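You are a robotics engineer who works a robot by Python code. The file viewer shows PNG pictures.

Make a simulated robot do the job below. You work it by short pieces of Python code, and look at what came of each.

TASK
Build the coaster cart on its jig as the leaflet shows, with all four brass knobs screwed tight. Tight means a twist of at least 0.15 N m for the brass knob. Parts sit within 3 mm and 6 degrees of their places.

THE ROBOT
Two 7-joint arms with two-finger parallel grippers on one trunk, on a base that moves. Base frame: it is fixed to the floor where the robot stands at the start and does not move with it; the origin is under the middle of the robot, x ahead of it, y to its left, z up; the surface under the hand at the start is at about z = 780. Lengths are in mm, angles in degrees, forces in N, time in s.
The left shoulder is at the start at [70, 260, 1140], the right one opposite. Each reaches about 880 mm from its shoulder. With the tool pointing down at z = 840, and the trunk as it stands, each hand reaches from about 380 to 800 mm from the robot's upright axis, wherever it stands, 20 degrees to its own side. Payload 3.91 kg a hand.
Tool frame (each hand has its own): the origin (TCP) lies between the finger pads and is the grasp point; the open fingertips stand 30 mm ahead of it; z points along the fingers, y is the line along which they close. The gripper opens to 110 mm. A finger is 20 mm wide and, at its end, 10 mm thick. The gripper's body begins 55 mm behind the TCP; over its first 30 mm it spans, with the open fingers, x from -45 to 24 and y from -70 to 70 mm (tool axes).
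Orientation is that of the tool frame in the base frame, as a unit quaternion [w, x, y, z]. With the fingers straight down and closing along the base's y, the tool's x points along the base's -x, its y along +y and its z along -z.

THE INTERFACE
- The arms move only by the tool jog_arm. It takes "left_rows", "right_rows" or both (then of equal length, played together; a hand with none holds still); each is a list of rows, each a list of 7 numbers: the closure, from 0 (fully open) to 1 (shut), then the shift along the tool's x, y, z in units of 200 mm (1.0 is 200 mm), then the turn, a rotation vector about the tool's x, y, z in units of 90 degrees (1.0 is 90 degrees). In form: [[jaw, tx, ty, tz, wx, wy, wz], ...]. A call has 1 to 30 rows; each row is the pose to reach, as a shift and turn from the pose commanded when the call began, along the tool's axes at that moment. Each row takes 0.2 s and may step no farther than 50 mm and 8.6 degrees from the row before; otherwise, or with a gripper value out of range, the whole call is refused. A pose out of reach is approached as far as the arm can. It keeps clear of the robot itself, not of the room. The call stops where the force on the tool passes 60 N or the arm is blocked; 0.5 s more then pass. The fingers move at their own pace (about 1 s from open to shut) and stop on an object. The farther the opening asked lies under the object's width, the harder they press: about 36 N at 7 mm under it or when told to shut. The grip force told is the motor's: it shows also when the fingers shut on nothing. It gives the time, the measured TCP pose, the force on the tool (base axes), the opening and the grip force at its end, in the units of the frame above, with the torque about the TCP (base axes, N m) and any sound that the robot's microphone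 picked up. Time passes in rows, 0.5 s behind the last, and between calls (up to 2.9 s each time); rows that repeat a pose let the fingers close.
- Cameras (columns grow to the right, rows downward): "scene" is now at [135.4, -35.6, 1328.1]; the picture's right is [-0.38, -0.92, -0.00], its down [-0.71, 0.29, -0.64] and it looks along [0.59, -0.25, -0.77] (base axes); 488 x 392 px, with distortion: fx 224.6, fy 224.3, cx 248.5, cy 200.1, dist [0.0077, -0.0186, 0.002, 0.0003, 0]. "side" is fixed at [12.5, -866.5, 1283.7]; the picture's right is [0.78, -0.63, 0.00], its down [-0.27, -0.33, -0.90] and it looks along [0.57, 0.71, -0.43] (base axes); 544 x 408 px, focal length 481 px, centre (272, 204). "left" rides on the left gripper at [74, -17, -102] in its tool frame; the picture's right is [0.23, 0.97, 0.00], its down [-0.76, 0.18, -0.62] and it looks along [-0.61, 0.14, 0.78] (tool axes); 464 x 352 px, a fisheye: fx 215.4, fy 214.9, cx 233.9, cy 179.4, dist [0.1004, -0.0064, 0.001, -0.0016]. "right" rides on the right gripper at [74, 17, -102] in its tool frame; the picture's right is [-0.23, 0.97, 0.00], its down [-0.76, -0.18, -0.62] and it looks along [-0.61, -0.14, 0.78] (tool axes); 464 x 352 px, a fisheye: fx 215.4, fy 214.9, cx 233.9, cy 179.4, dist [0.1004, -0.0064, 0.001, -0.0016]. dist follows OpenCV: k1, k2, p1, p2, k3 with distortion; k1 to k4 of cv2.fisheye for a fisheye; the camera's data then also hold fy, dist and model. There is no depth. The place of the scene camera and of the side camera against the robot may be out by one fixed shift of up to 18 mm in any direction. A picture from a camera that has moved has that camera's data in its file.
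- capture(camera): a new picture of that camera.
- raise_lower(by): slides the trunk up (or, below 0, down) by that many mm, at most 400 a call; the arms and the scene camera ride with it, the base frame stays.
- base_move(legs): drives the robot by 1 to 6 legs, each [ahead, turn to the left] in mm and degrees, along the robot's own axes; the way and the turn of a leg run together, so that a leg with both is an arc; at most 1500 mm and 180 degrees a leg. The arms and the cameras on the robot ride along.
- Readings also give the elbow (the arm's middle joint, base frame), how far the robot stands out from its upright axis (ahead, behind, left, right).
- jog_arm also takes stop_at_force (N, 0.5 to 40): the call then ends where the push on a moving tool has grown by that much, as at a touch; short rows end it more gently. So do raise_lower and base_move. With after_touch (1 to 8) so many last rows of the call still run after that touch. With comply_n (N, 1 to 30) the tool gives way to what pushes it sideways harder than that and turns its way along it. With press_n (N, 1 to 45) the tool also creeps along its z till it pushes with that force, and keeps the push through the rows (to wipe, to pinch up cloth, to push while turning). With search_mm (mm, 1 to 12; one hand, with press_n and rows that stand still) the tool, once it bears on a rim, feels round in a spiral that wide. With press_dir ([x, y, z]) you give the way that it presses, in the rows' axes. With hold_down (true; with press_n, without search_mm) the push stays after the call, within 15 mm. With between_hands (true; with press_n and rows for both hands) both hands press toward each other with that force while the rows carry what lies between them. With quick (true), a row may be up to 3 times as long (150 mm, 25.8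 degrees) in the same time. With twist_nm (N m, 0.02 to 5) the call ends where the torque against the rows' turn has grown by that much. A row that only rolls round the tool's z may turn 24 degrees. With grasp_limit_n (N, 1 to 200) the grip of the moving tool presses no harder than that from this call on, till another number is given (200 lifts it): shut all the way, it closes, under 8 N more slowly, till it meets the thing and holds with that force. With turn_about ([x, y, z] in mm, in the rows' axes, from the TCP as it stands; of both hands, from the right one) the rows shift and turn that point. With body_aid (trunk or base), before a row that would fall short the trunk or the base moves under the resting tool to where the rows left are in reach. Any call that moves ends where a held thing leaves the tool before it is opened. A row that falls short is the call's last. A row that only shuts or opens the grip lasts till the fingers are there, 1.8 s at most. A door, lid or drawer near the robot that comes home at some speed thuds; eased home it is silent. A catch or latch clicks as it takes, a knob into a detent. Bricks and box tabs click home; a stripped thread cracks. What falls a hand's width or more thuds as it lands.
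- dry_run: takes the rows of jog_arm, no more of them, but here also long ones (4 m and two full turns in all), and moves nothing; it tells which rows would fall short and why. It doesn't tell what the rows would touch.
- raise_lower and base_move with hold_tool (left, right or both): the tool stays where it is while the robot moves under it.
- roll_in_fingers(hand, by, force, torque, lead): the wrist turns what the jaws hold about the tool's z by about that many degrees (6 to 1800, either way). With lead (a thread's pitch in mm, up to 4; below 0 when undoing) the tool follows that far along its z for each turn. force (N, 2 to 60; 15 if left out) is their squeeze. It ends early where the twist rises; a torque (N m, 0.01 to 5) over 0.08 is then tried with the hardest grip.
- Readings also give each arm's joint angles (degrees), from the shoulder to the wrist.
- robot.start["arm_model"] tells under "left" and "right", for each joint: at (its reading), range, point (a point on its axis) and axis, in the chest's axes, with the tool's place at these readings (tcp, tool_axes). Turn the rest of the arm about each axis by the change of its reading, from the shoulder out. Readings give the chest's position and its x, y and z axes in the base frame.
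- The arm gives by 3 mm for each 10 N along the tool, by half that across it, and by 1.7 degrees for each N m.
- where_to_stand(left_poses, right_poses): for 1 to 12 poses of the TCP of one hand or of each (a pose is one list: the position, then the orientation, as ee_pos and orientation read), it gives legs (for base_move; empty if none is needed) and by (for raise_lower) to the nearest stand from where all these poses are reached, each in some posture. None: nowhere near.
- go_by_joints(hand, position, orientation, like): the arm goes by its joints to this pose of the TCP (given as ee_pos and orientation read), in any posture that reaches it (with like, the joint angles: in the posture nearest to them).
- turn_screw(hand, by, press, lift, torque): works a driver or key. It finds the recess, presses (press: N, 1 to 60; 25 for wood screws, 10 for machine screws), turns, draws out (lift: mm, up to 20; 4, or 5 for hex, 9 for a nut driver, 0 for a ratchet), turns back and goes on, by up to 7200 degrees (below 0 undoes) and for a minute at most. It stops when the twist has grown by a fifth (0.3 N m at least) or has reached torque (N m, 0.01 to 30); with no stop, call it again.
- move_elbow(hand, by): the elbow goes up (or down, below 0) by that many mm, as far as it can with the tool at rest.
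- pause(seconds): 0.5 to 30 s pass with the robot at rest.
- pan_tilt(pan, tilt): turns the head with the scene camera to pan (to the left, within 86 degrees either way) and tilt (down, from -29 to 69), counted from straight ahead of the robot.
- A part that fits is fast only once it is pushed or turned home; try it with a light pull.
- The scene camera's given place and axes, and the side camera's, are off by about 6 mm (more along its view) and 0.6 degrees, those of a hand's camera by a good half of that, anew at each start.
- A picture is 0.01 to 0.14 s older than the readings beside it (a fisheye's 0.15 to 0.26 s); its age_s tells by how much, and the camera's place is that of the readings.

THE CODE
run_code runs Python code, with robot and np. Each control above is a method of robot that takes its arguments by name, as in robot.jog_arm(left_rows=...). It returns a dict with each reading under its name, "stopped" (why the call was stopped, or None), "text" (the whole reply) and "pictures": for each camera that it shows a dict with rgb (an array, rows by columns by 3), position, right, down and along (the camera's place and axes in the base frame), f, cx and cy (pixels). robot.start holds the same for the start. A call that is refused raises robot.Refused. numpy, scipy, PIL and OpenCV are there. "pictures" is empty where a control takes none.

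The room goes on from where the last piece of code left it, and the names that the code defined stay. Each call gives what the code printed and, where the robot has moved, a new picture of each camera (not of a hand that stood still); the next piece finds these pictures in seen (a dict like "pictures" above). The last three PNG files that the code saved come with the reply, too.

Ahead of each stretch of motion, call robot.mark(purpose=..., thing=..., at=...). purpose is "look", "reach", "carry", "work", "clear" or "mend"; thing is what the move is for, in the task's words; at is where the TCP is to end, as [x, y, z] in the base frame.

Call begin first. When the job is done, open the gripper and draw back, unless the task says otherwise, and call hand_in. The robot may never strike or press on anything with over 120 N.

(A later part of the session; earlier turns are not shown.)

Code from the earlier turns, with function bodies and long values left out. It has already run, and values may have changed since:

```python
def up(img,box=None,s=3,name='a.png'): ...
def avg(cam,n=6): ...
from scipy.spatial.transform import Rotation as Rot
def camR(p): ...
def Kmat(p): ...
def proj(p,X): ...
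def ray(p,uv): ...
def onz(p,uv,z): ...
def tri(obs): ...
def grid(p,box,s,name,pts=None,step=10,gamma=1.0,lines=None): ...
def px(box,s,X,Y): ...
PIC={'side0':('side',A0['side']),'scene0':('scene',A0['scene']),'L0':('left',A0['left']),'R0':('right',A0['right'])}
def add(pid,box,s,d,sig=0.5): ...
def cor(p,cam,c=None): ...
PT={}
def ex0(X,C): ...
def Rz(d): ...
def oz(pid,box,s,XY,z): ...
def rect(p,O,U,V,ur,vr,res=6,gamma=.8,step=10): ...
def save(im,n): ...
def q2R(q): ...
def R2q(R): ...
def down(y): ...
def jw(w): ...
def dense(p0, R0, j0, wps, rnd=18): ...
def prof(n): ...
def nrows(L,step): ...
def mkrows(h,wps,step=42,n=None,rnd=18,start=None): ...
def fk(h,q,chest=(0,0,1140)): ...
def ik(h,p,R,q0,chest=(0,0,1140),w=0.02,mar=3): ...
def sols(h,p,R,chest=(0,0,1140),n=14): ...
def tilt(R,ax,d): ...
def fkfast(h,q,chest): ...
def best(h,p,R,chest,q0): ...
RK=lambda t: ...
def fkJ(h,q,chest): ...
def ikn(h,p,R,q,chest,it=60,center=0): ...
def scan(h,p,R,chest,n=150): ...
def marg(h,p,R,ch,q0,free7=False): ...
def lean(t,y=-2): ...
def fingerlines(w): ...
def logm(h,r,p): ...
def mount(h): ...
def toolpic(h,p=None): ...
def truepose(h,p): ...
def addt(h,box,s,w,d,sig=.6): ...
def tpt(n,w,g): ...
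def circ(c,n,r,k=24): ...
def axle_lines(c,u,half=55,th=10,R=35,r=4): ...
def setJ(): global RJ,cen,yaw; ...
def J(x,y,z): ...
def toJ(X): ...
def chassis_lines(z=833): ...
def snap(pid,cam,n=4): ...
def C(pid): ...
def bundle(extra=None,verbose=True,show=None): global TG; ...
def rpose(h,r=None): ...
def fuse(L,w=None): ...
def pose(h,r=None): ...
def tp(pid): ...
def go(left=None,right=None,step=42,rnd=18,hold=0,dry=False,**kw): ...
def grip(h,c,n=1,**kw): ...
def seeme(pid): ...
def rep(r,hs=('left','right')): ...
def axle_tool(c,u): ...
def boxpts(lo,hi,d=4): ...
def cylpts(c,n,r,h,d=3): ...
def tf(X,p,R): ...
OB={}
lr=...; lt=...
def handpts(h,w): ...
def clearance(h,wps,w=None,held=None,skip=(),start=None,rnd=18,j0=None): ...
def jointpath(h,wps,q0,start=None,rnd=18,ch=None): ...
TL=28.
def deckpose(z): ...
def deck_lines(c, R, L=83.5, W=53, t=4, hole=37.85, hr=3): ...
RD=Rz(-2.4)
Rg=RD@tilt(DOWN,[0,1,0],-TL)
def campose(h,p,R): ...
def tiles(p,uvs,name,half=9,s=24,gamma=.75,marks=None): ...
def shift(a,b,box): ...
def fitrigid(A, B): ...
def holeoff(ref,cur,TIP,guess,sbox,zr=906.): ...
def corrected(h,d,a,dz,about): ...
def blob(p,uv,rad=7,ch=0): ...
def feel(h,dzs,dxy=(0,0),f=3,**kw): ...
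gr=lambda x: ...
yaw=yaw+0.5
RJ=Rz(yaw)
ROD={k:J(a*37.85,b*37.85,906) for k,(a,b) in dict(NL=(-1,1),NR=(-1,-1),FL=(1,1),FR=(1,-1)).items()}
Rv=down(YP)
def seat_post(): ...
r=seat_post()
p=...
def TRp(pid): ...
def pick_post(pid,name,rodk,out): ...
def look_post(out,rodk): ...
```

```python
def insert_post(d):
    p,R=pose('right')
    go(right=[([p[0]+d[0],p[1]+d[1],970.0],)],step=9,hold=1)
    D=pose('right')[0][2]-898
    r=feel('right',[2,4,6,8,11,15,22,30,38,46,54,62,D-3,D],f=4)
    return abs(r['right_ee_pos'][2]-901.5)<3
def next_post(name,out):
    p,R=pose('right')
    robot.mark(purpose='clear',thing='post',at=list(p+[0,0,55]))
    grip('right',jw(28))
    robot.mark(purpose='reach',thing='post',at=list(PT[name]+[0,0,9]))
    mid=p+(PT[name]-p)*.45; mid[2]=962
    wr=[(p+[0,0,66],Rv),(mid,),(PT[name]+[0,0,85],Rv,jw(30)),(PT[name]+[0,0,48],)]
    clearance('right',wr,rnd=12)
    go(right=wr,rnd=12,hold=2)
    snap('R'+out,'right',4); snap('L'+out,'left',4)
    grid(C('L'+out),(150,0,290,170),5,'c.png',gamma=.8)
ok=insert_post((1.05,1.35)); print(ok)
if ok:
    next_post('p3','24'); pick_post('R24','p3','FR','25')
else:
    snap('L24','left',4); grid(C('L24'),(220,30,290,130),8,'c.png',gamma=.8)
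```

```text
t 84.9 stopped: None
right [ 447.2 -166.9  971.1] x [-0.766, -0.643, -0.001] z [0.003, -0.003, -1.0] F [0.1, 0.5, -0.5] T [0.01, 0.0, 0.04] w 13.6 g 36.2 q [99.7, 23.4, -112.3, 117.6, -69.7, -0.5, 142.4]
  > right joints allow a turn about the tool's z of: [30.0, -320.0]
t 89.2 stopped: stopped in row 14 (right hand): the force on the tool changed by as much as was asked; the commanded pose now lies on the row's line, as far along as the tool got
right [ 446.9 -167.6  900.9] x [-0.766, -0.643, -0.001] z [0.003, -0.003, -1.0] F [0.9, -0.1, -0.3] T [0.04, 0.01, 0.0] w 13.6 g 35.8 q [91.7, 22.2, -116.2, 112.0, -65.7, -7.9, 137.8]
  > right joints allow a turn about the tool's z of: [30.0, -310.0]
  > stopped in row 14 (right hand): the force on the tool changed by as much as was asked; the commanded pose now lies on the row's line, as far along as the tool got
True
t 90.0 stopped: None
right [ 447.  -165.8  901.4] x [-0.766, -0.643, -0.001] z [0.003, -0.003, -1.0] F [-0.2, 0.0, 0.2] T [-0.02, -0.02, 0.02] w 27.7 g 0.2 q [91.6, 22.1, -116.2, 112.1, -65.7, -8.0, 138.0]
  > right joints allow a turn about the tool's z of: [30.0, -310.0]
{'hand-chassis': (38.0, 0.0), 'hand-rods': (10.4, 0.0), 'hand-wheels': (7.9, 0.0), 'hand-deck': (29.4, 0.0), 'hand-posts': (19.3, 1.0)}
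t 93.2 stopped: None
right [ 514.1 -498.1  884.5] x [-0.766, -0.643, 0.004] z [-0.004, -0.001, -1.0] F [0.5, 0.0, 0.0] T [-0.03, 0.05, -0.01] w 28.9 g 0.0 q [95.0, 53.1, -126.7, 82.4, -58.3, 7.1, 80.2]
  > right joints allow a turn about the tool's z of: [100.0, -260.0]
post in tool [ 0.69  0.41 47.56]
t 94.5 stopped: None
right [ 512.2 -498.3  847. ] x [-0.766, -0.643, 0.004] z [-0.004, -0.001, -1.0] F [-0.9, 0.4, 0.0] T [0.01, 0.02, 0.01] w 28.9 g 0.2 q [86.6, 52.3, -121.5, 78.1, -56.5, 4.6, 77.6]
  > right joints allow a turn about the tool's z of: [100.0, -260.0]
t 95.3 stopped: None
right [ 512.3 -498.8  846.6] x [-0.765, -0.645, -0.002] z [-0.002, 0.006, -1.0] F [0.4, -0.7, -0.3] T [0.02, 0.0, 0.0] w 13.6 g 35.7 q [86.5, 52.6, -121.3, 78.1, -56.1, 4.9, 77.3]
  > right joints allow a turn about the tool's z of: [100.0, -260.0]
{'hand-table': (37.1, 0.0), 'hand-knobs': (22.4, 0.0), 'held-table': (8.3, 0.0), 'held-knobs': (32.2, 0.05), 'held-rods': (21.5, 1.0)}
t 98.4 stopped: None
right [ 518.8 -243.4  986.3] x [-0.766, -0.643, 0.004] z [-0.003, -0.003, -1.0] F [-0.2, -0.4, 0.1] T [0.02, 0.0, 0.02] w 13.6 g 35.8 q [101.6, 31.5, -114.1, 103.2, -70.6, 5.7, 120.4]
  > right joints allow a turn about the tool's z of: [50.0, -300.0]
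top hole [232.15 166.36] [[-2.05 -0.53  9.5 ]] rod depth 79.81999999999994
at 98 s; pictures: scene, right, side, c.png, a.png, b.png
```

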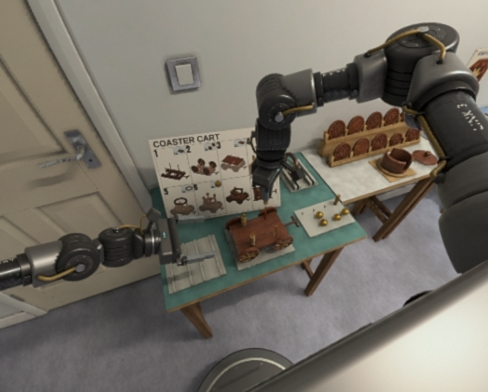

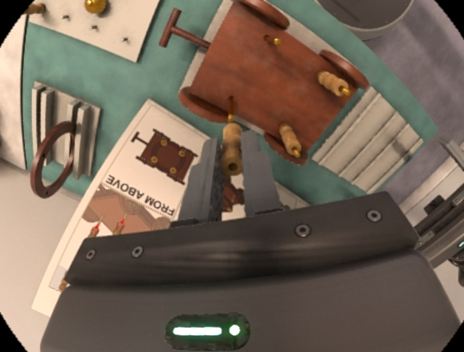

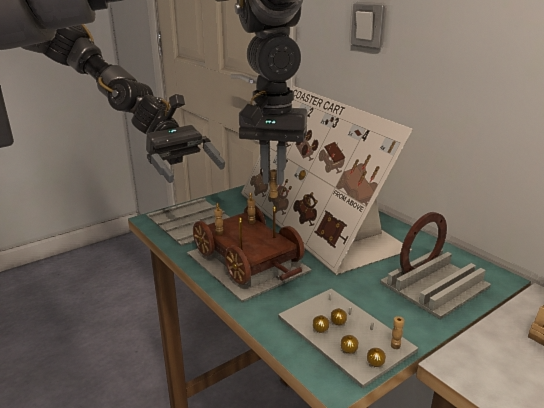

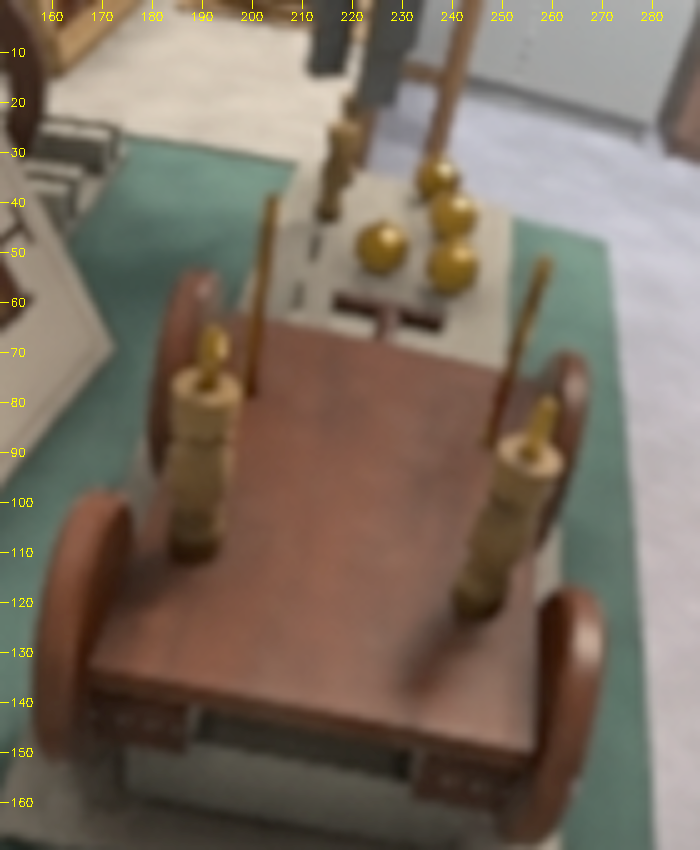

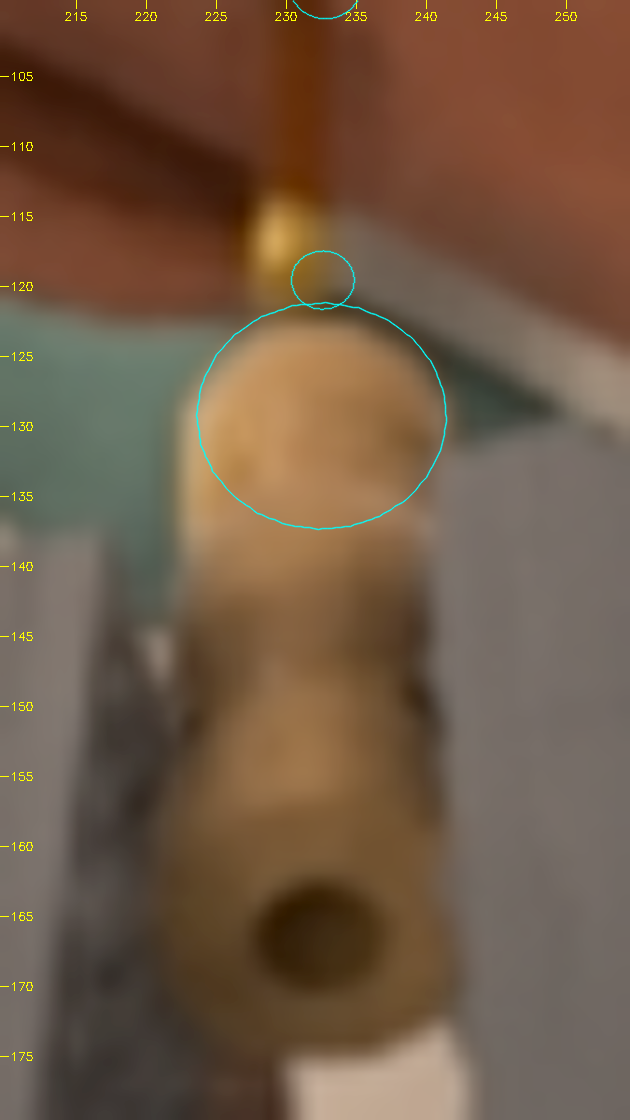

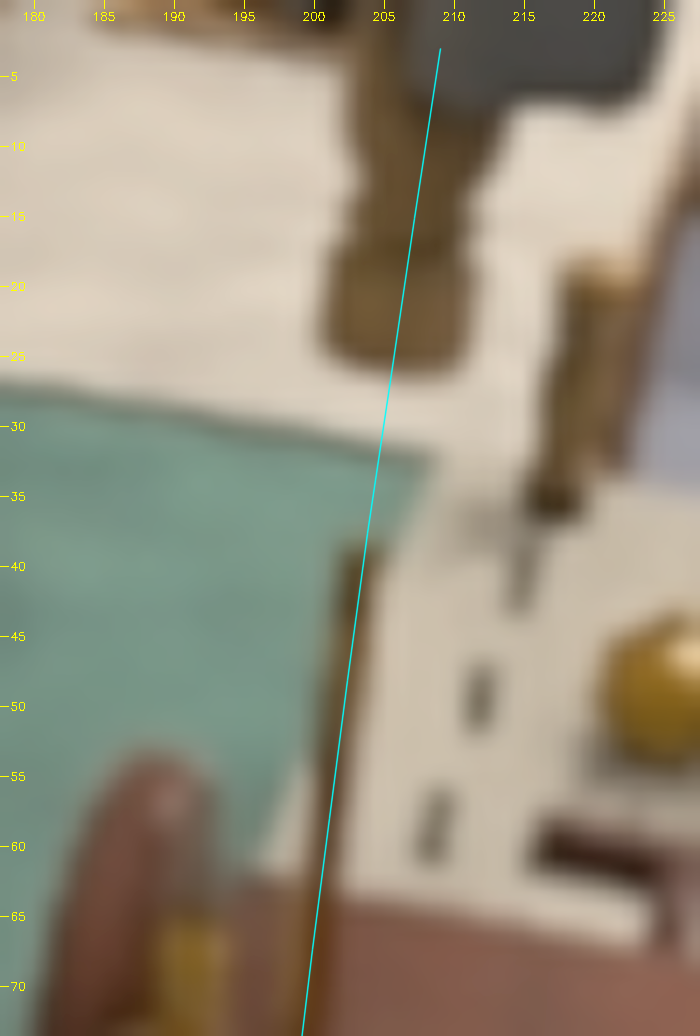

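```python
ok=insert_post((0.2,-1.9)); print(ok)
if ok:
    next_post('p4','26'); pick_post('R26','p4','NR','27')
else:
    snap('L26','left',4); grid(C('L26'),(170,0,240,100),8,'c.png',gamma=.8)
```

```text
t 99.3 stopped: None
right [ 518.4 -245.6  969.8] x [-0.766, -0.643, 0.004] z [-0.003, -0.003, -1.0] F [-0.4, 0.2, 0.4] T [0.03, -0.02, -0.01] w 13.6 g 36.1 q [99.8, 31.5, -114.5, 102.2, -69.6, 4.3, 119.5]
  > right joints allow a turn about the tool's z of: [50.0, -300.0]
t 103.6 stopped: stopped in row 14 (right hand): the force on the tool changed by as much as was asked; the commanded pose now lies on the row's line, as far along as the tool got
right [ 519.6 -246.2  900.6] x [-0.766, -0.643, 0.004] z [-0.003, -0.003, -1.0] F [-0.6, 0.0, 0.8] T [-0.01, 0.0, 0.04] w 13.6 g 35.8 q [92.9, 30.0, -117.5, 97.5, -64.1, -0.8, 116.6]
  > right joints allow a turn about the tool's z of: [60.0, -290.0]
  > stopped in row 14 (right hand): the force on the tool changed by as much as was asked; the commanded pose now lies on the row's line, as far along as the tool got
True
t 104.3 stopped: None
right [ 519.7 -246.2  900.4] x [-0.766, -0.643, 0.004] z [-0.003, -0.003, -1.0] F [0.3, -0.5, -0.5] T [0.03, 0.0, 0.05] w 27.7 g 0.0 q [92.9, 30.0, -117.5, 97.5, -64.1, -0.8, 116.6]
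  > right joints allow a turn about the tool's z of: [60.0, -290.0]
{'hand-chassis': (37.5, 0.0), 'hand-rods': (10.7, 0.0), 'hand-wheels': (7.9, 0.0), 'hand-deck': (29.0, 0.0), 'hand-posts': (19.3, 1.0)}
t 107.4 stopped: None
right [ 512.3 -545.   884.7] x [-0.762, -0.647, -0.003] z [0.001, 0.003, -1.0] F [0.4, -0.5, 0.2] T [0.01, 0.01, 0.02] w 30.0 g 0.0 q [93.8, 56.0, -125.2, 75.5, -59.2, 9.8, 71.3]
  > right joints allow a turn about the tool's z of: [110.0, -250.0]
post in tool [ 0.14  1.38 47.64]
t 108.6 stopped: None
right [ 511.2 -543.6  844.9] x [-0.762, -0.647, -0.003] z [0.001, 0.003, -1.0] F [-0.4, -0.2, -0.1] T [-0.01, 0.0, 0.0] w 30.0 g 0.1 q [87.9, 54.3, -124.5, 72.2, -54.8, 9.4, 70.9]
  > right joints allow a turn about the tool's z of: [110.0, -250.0]
t 109.1 stopped: None
right [ 511.4 -543.7  844.6] x [-0.762, -0.647, -0.003] z [0.001, 0.003, -1.0] F [0.7, -0.5, -0.5] T [0.0, -0.03, -0.01] w 14.2 g 36.3 q [87.9, 54.3, -124.5, 72.1, -54.7, 9.4, 70.9]
  > right joints allow a turn about the tool's z of: [110.0, -250.0]
{'hand-table': (36.0, 0.0), 'hand-knobs': (21.9, 0.0), 'held-table': (7.0, 0.0), 'held-knobs': (30.7, 0.0), 'held-rods': (21.5, 1.0)}
t 112.6 stopped: None
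right [ 445.1 -244.3  985.5] x [-0.769, -0.64, -0.001] z [-0.001, 0.002, -1.0] F [0.1, -0.1, 0.4] T [0.01, -0.01, -0.01] w 14.1 g 36.1 q [103.3, 35.9, -113.5, 121.8, -71.0, 1.1, 134.1]
  > right joints allow a turn about the tool's z of: [40.0, -310.0]
top hole [231.08 164.38] [[-0.41 -0.84  9.5 ]] rod depth 79.50000000000011
at 113 s; pictures: scene, right, side, c.png, a.png, b.png
```

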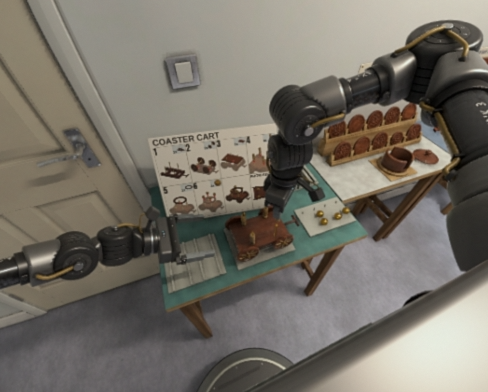

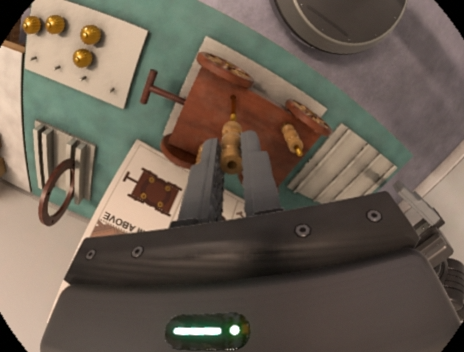

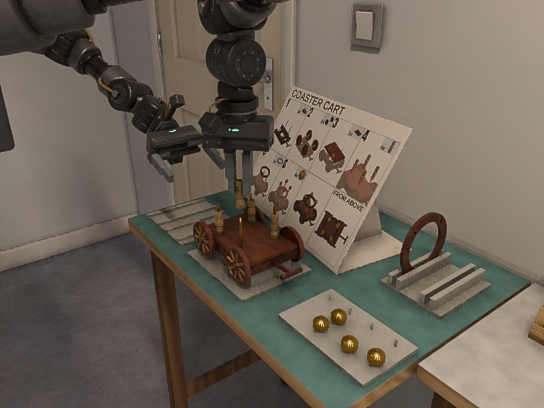

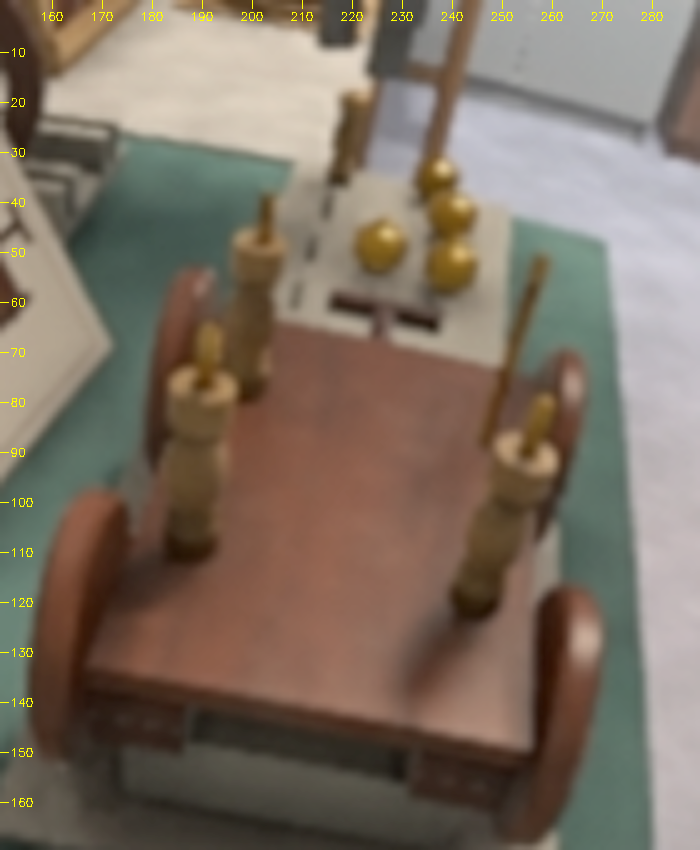

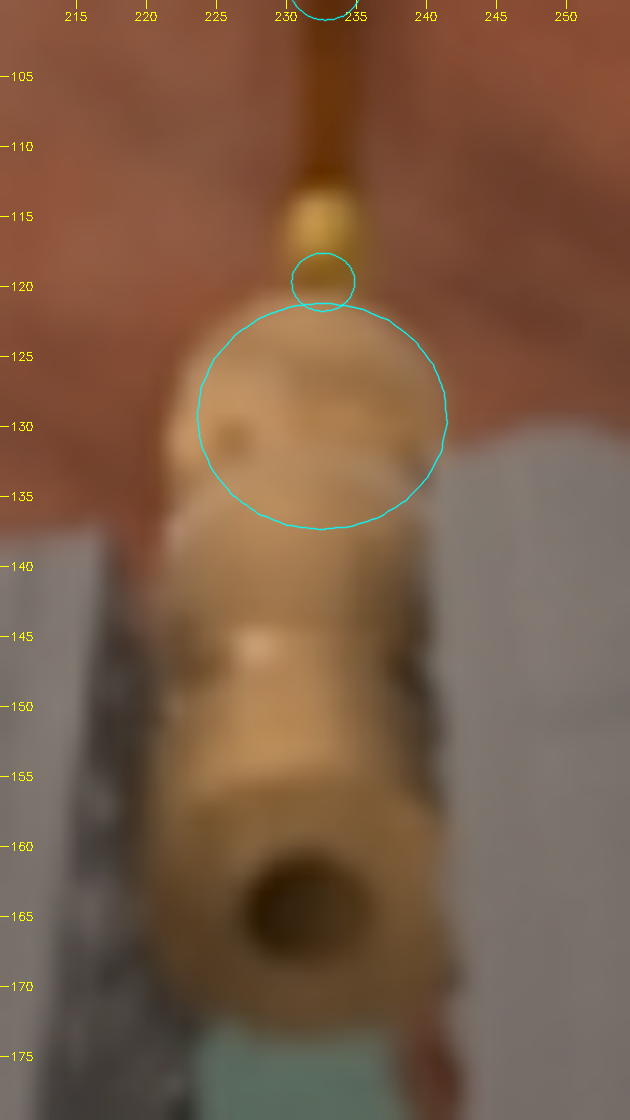

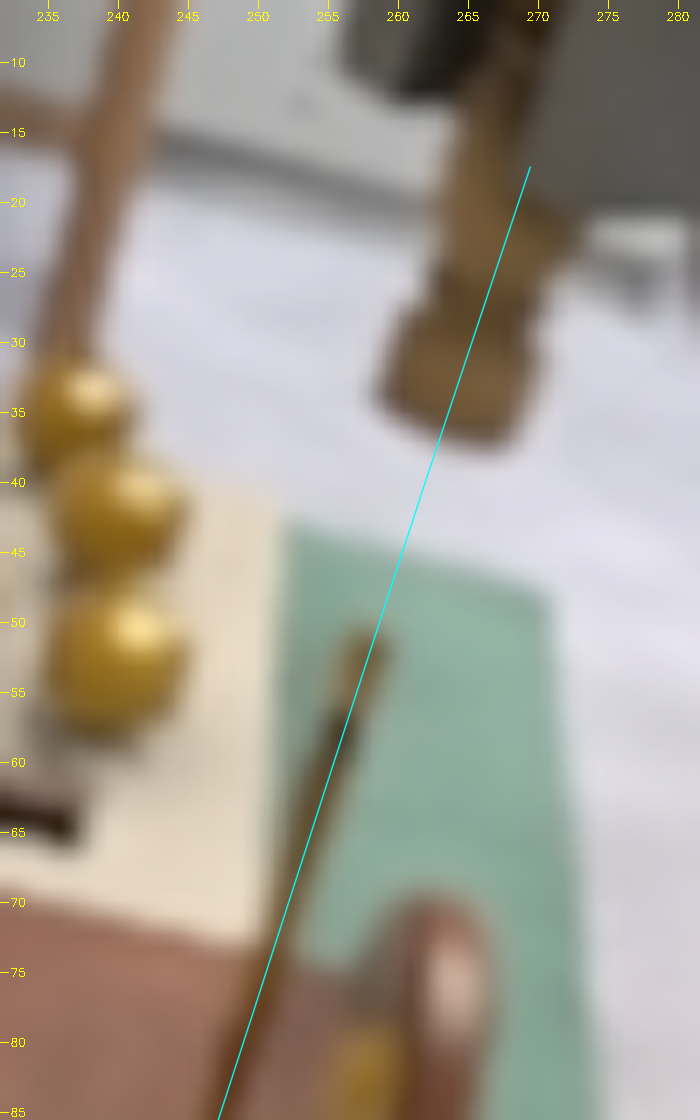

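```python
ok=insert_post((0.0,0.65)); print(ok)
T=TRp('R27')
def onx(p,uv,x):
    d=ray(p,uv)[0]; o=p['position']; return o+d*(x-o[0])/d[0]
print('body corners',[onx(T,q,23).round(1) for q in [(419,237),(388,192),(85,236),(66,280),(414,250),(70,284)]])
# leaflet edge check
OB['posts']=np.concatenate([cylpts(np.r_[v[:2],866.5],[0,0,1],7.3,50) for v in ROD.values()])
grid(C('R6'),(330,0,464,300),4,'a.png',gamma=.8,lines=[[lr,lt]])
grid(C('R27'),(0,100,200,340),5,'b.png',gamma=.8,lines=[[lr,lt]],pts=[PT['rh1'],PT['rh2']])
rc=(PT['rh1']+PT['rh2'])/2-[0,0,37.85]+RD[:,1]*4; print(rc,PT['rh2']-PT['rh1'])
RRk=np.c_[RD[:,0],[0,0,1],-RD[:,1]]
def ring_lines(c,R,ro=62,ri=45,t=4):
    L=[circ(c+R[:,2]*s,R[:,2],r,48) for s in (-t,t) for r in (ro,ri)]
    return L+[circ(c+R@[a*37.85,b*37.85,s],R[:,2],3,12) for a in (-1,1) for b in (-1,1) for s in (-t,t)]
grid(C('R5'),(260,0,360,150),8,'c.png',gamma=.7,lines=ring_lines(rc,RRk))
```

```text
t 113.6 stopped: None
right [ 445.3 -243.9  970.3] x [-0.769, -0.64, -0.001] z [-0.001, 0.002, -1.0] F [-0.1, -0.4, -0.3] T [0.0, 0.0, -0.01] w 14.1 g 36.3 q [101.2, 35.4, -115.1, 120.6, -69.3, -1.4, 133.1]
  > right joints allow a turn about the tool's z of: [40.0, -310.0]
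t 117.9 stopped: stopped in row 14 (right hand): the force on the tool changed by as much as was asked; the commanded pose now lies on the row's line, as far along as the tool got
right [ 445.5 -243.3  899.7] x [-0.769, -0.64, -0.001] z [-0.001, 0.002, -1.0] F [-0.1, -0.6, -0.1] T [-0.01, 0.02, -0.03] w 14.1 g 36.2 q [91.7, 34.2, -117.1, 114.7, -65.3, -9.3, 128.2]
  > right joints allow a turn about the tool's z of: [40.0, -300.0]
  > stopped in row 14 (right hand): the force on the tool changed by as much as was asked; the commanded pose now lies on the row's line, as far along as the tool got
True
body corners [array([ 23. ,  55.3, -74.9]), array([ 23. ,  55.4, -57.2]), array([ 23. , -55.3, -55.5]), array([ 23. , -53.3, -75.4]), array([ 23. ,  51.8, -78. ]), array([ 23. , -50.2, -76.9])]
[ 705.27 -449.51  850.11] [74.71 -3.17  0.31]
at 118 s; pictures: scene, right, side, a.png, b.png, c.png
```

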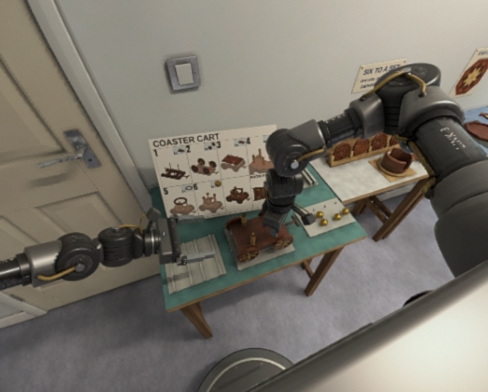

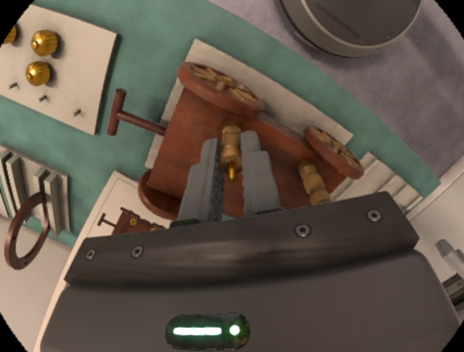

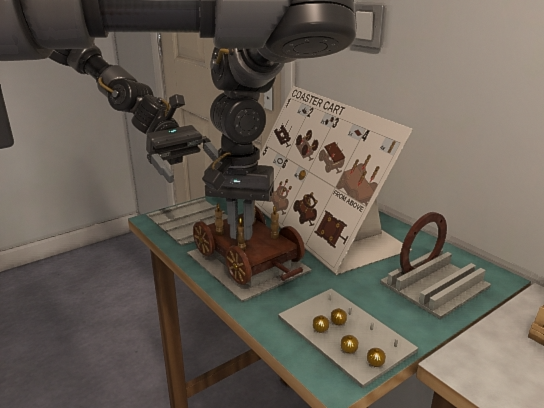

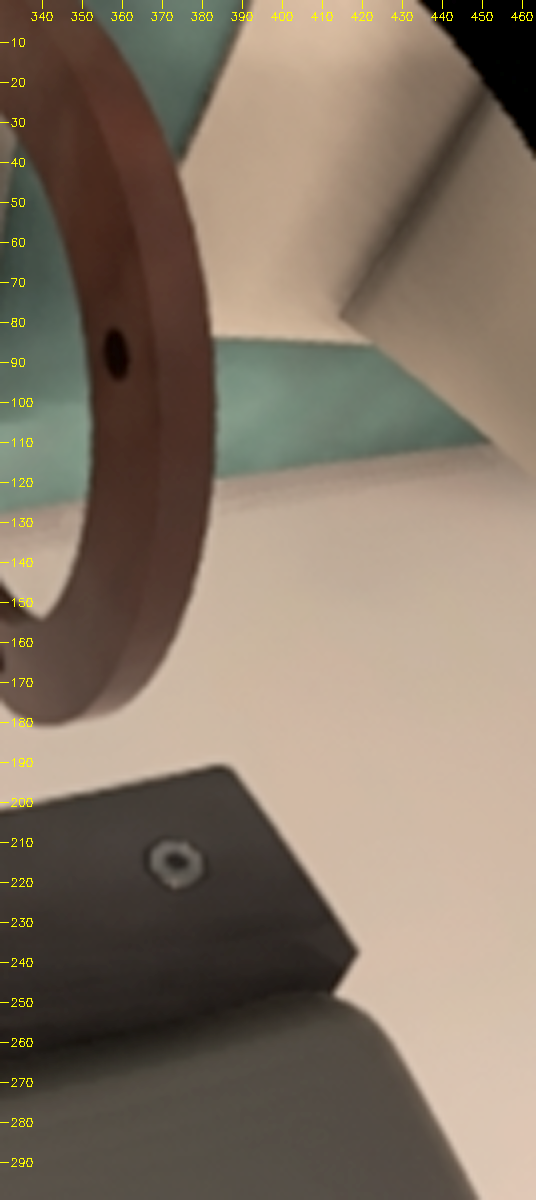

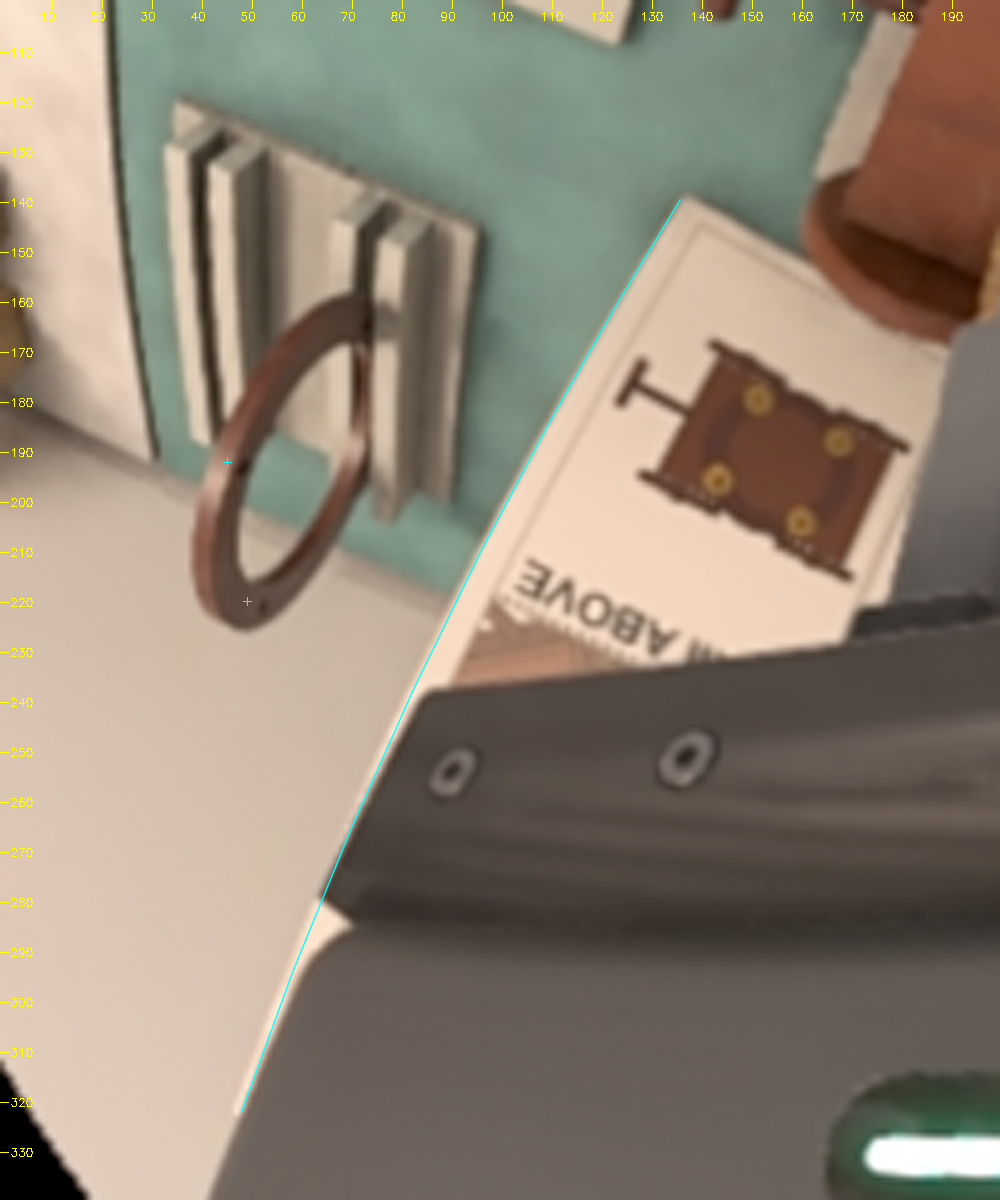

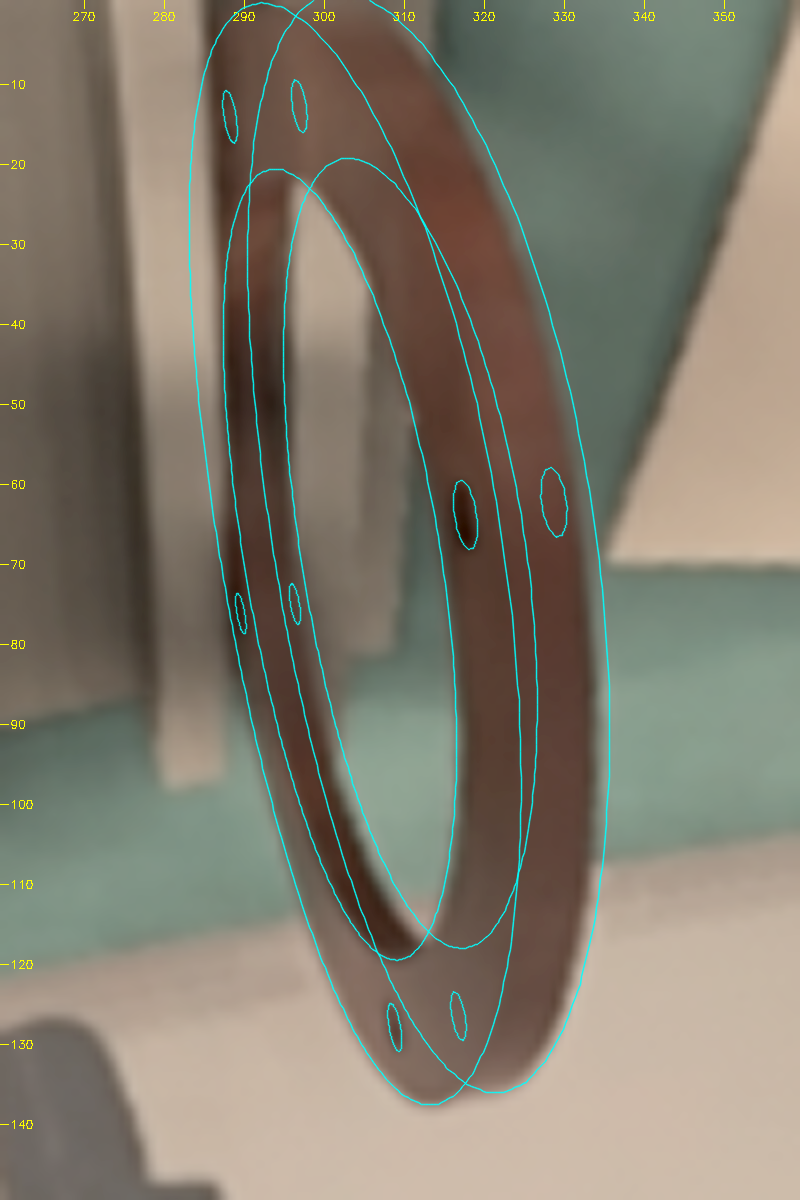

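```python
def handpts(h,w):
    sy=17 if h=='right' else -17
    L=[boxpts([-10,w/2,2],[10,w/2+10,30],3),boxpts([-10,-w/2-10,2],[10,-w/2,30],3),boxpts([-12,w/2,-55],[12,w/2+16,2],4),boxpts([-12,-w/2-16,-55],[12,-w/2,2],4),
       boxpts([-45,-60,-115],[28,60,-55],5),boxpts([52,sy-24,-128],[100,sy+24,-78],6),cylpts([0,0,-175],[0,0,1],52,120,8)]
    return np.concatenate(L)
rc=rc+[0,-0.5,0]; OB['ring']=np.concatenate([circ(rc+RD[:,1]*s,RD[:,1],r_,120) for s in (-3.5,3.5) for r_ in (45,53,62)])
Bd=rc+[0,0,53.5]; gr_=Bd-Rg[:,2]*16
p,R=pose('right')
wr=[(p+[0,0,66],Rv),([520,-400,985],Rot.from_matrix([Rv,Rg]).mean().as_matrix()),(gr_-Rg[:,2]*105+[-25,-5,-10],Rg,jw(30)),(gr_-Rg[:,2]*52,)]
clearance('right',wr,rnd=12,j0=jw(28)); clearance('right',[(gr_,)],30,start=(gr_-Rg[:,2]*52,Rg))
txt=robot.dry_run(right_rows=mkrows('right',wr,42,None,12))['text']; print(txt)
if 'every row' in txt:
    robot.mark(purpose='clear',thing='post',at=list(p+[0,0,55]))
    grip('right',jw(28))
    robot.mark(purpose='reach',thing='ring',at=list(gr_))
    go(right=wr,rnd=12,hold=3)
    snap('R28','right',6); snap('L28','left',6)
    grid(C('R28'),(150,0,464,230),4.4,'a.png',gamma=.7,lines=ring_lines(rc,RRk,t=3.5)+[[lr,lt]])
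    grid(C('L28'),(150,0,290,170),5,'c.png',gamma=.8)
```

```text
{'hand-chassis': (36.7, 0.0), 'hand-rods': (11.4, 0.08), 'hand-wheels': (14.8, 0.0), 'hand-posts': (6.3, 0.0), 'hand-deck': (28.2, 0.0), 'hand-ring': (27.1, 1.0), 'hand-leaflet': (38.5, 1.0)}
{'hand-leaflet': (19.4, 0.94), 'hand-ring': (11.5, 0.59)}
every row is in reach
t 118.5 stopped: None
right [ 445.7 -243.4  899.5] x [-0.769, -0.64, -0.001] z [-0.001, 0.002, -1.0] F [0.1, -0.2, -0.3] T [0.0, 0.04, -0.04] w 28.0 g 0.0 q [91.7, 34.2, -117.1, 114.6, -65.3, -9.3, 128.2]
  > right joints allow a turn about the tool's z of: [40.0, -300.0]
t 122.0 stopped: None
right [ 672.2 -449.1  963.3] x [-0.88, 0.037, -0.474] z [0.473, -0.024, -0.881] F [0.2, -0.6, 0.5] T [-0.02, 0.01, -0.02] w 29.8 g 0.1 q [93.2, 48.8, -112.3, 77.6, -47.1, -8.9, 121.3]
  > right joints allow a turn about the tool's z of: [60.0, -310.0]
at 122 s; pictures: scene, right, side, a.png, c.png
```

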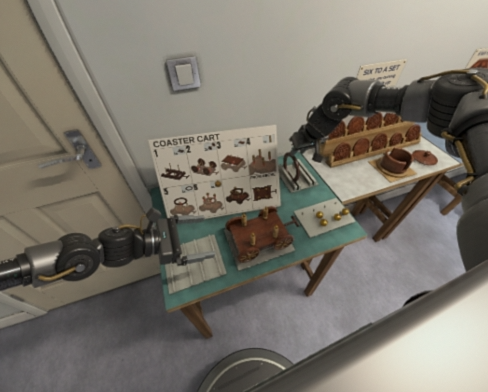

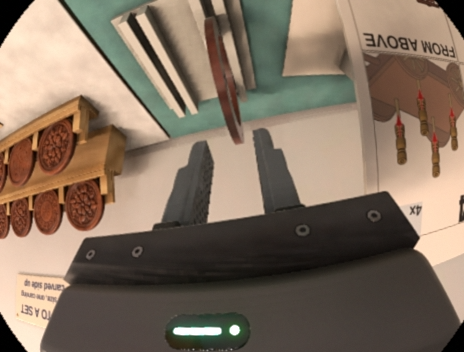

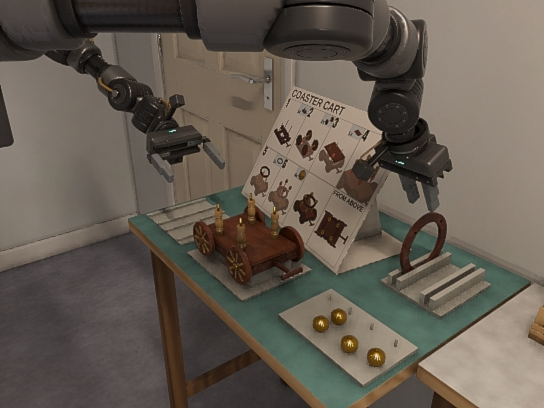

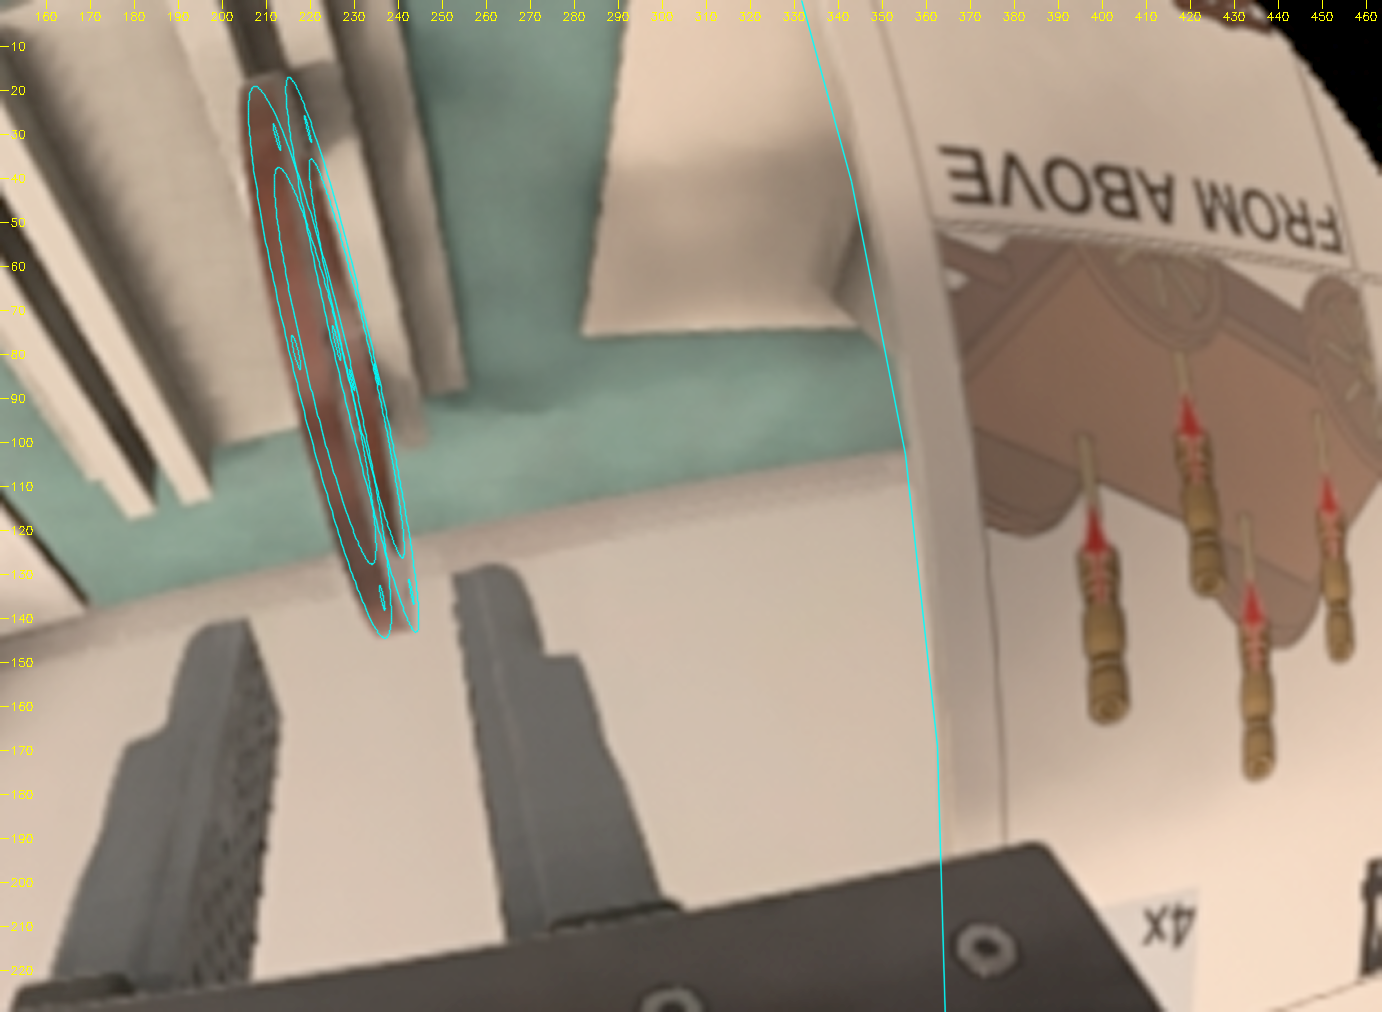

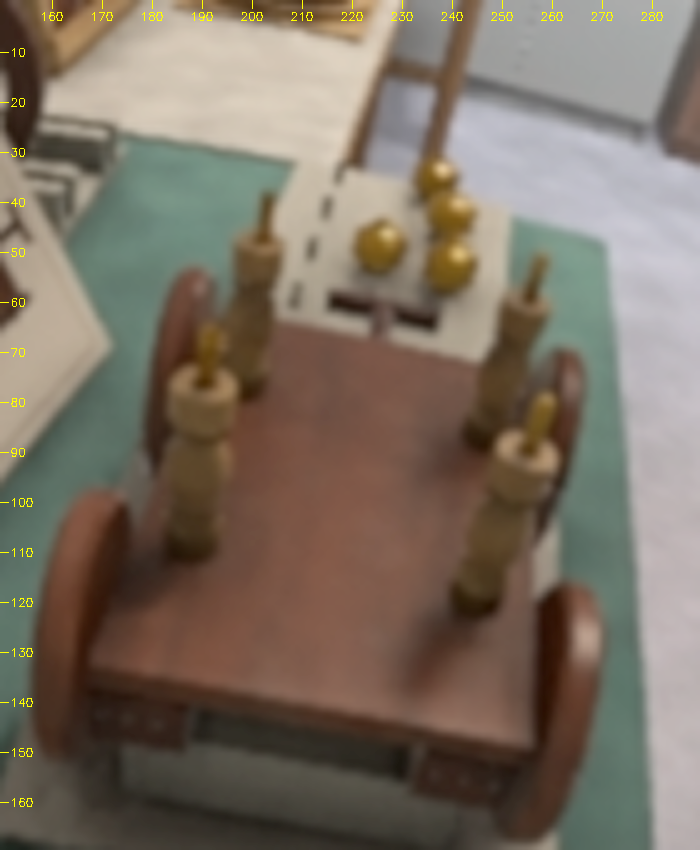

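```python
seeme('R28'); gr_=gr_+[0,-0.6,0]
robot.mark(purpose='reach',thing='ring',at=list(gr_))
go(right=[(gr_,Rg)],step=18,hold=1)
r=grip('right',1.0)
snap('R29','right',6); snap('side10','side',6)
t,R=pose('right'); cR=R.T@(rc-t); cR[1]=0; RR=Rg.T@RRk; print(cR)
grid(TRp('R29'),(150,0,300,230),6,'a.png',gamma=.7,lines=ring_lines(cR,RR,t=3.5))
grid(C('side10'),(385,180,475,290),10,'b.png',gamma=.7,lines=ring_lines(rc,RRk,t=3.5))
po=J(-6,32,975); Ro=RJ@tilt(down(90),[1,0,0],-35)
Rh=Rz(yaw+TL)@np.array([[0,-1,0],[0,0,-1],[1,0,0]],float).T
ringT=np.concatenate([circ(cR+np.array([0,s,0]),[0,1,0],r_,90) for s in (-3.5,3.5) for r_ in (45,62)])
w2=[(t+[-4,0,42],Rg),([590,-465,985],),([455,-425,975],Rot.from_matrix([Rg,Rh]).mean([.3,.7]).as_matrix()),([430,-355,930],Rh)]
wl=[([478,-90,985],Rot.from_matrix([pose('left')[1],Ro]).mean().as_matrix()),(po,Ro)]
clearance('right',w2,7,ringT,rnd=10,skip=('ring',)); clearance('left',wl,rnd=10)
go(left=wl,right=w2,rnd=10,step=37,dry=True)
```

```text
t 123.4 stopped: None
right [ 697.7 -448.8  917.9] x [-0.885, 0.039, -0.464] z [0.464, -0.018, -0.886] F [-0.3, -0.2, -0.5] T [-0.01, -0.01, 0.01] w 29.8 g 0.0 q [86.8, 43.3, -112.0, 65.5, -42.2, -5.1, 117.3]
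  > right joints allow a turn about the tool's z of: [340.0, -310.0]
t 124.2 stopped: None
right [ 697.5 -448.7  917.7] x [-0.881, 0.036, -0.471] z [0.471, -0.021, -0.882] F [-1.0, 0.8, 0.1] T [0.0, 0.03, -0.03] w 6.5 g 36.1 q [86.7, 43.5, -112.0, 66.2, -41.8, -5.8, 117.4]
  > right joints allow a turn about the tool's z of: [340.0, -310.0]
[24.97  0.   63.34]
{'hand-leaflet': (18.8, 0.02), 'held-table': (8.9, 0.0), 'held-rack': (0.8, 0.01)}
{'hand-rods': (42.0, 0.95)}
27 every row is in reach
at 124 s; pictures: scene, right, side, a.png, b.png
```

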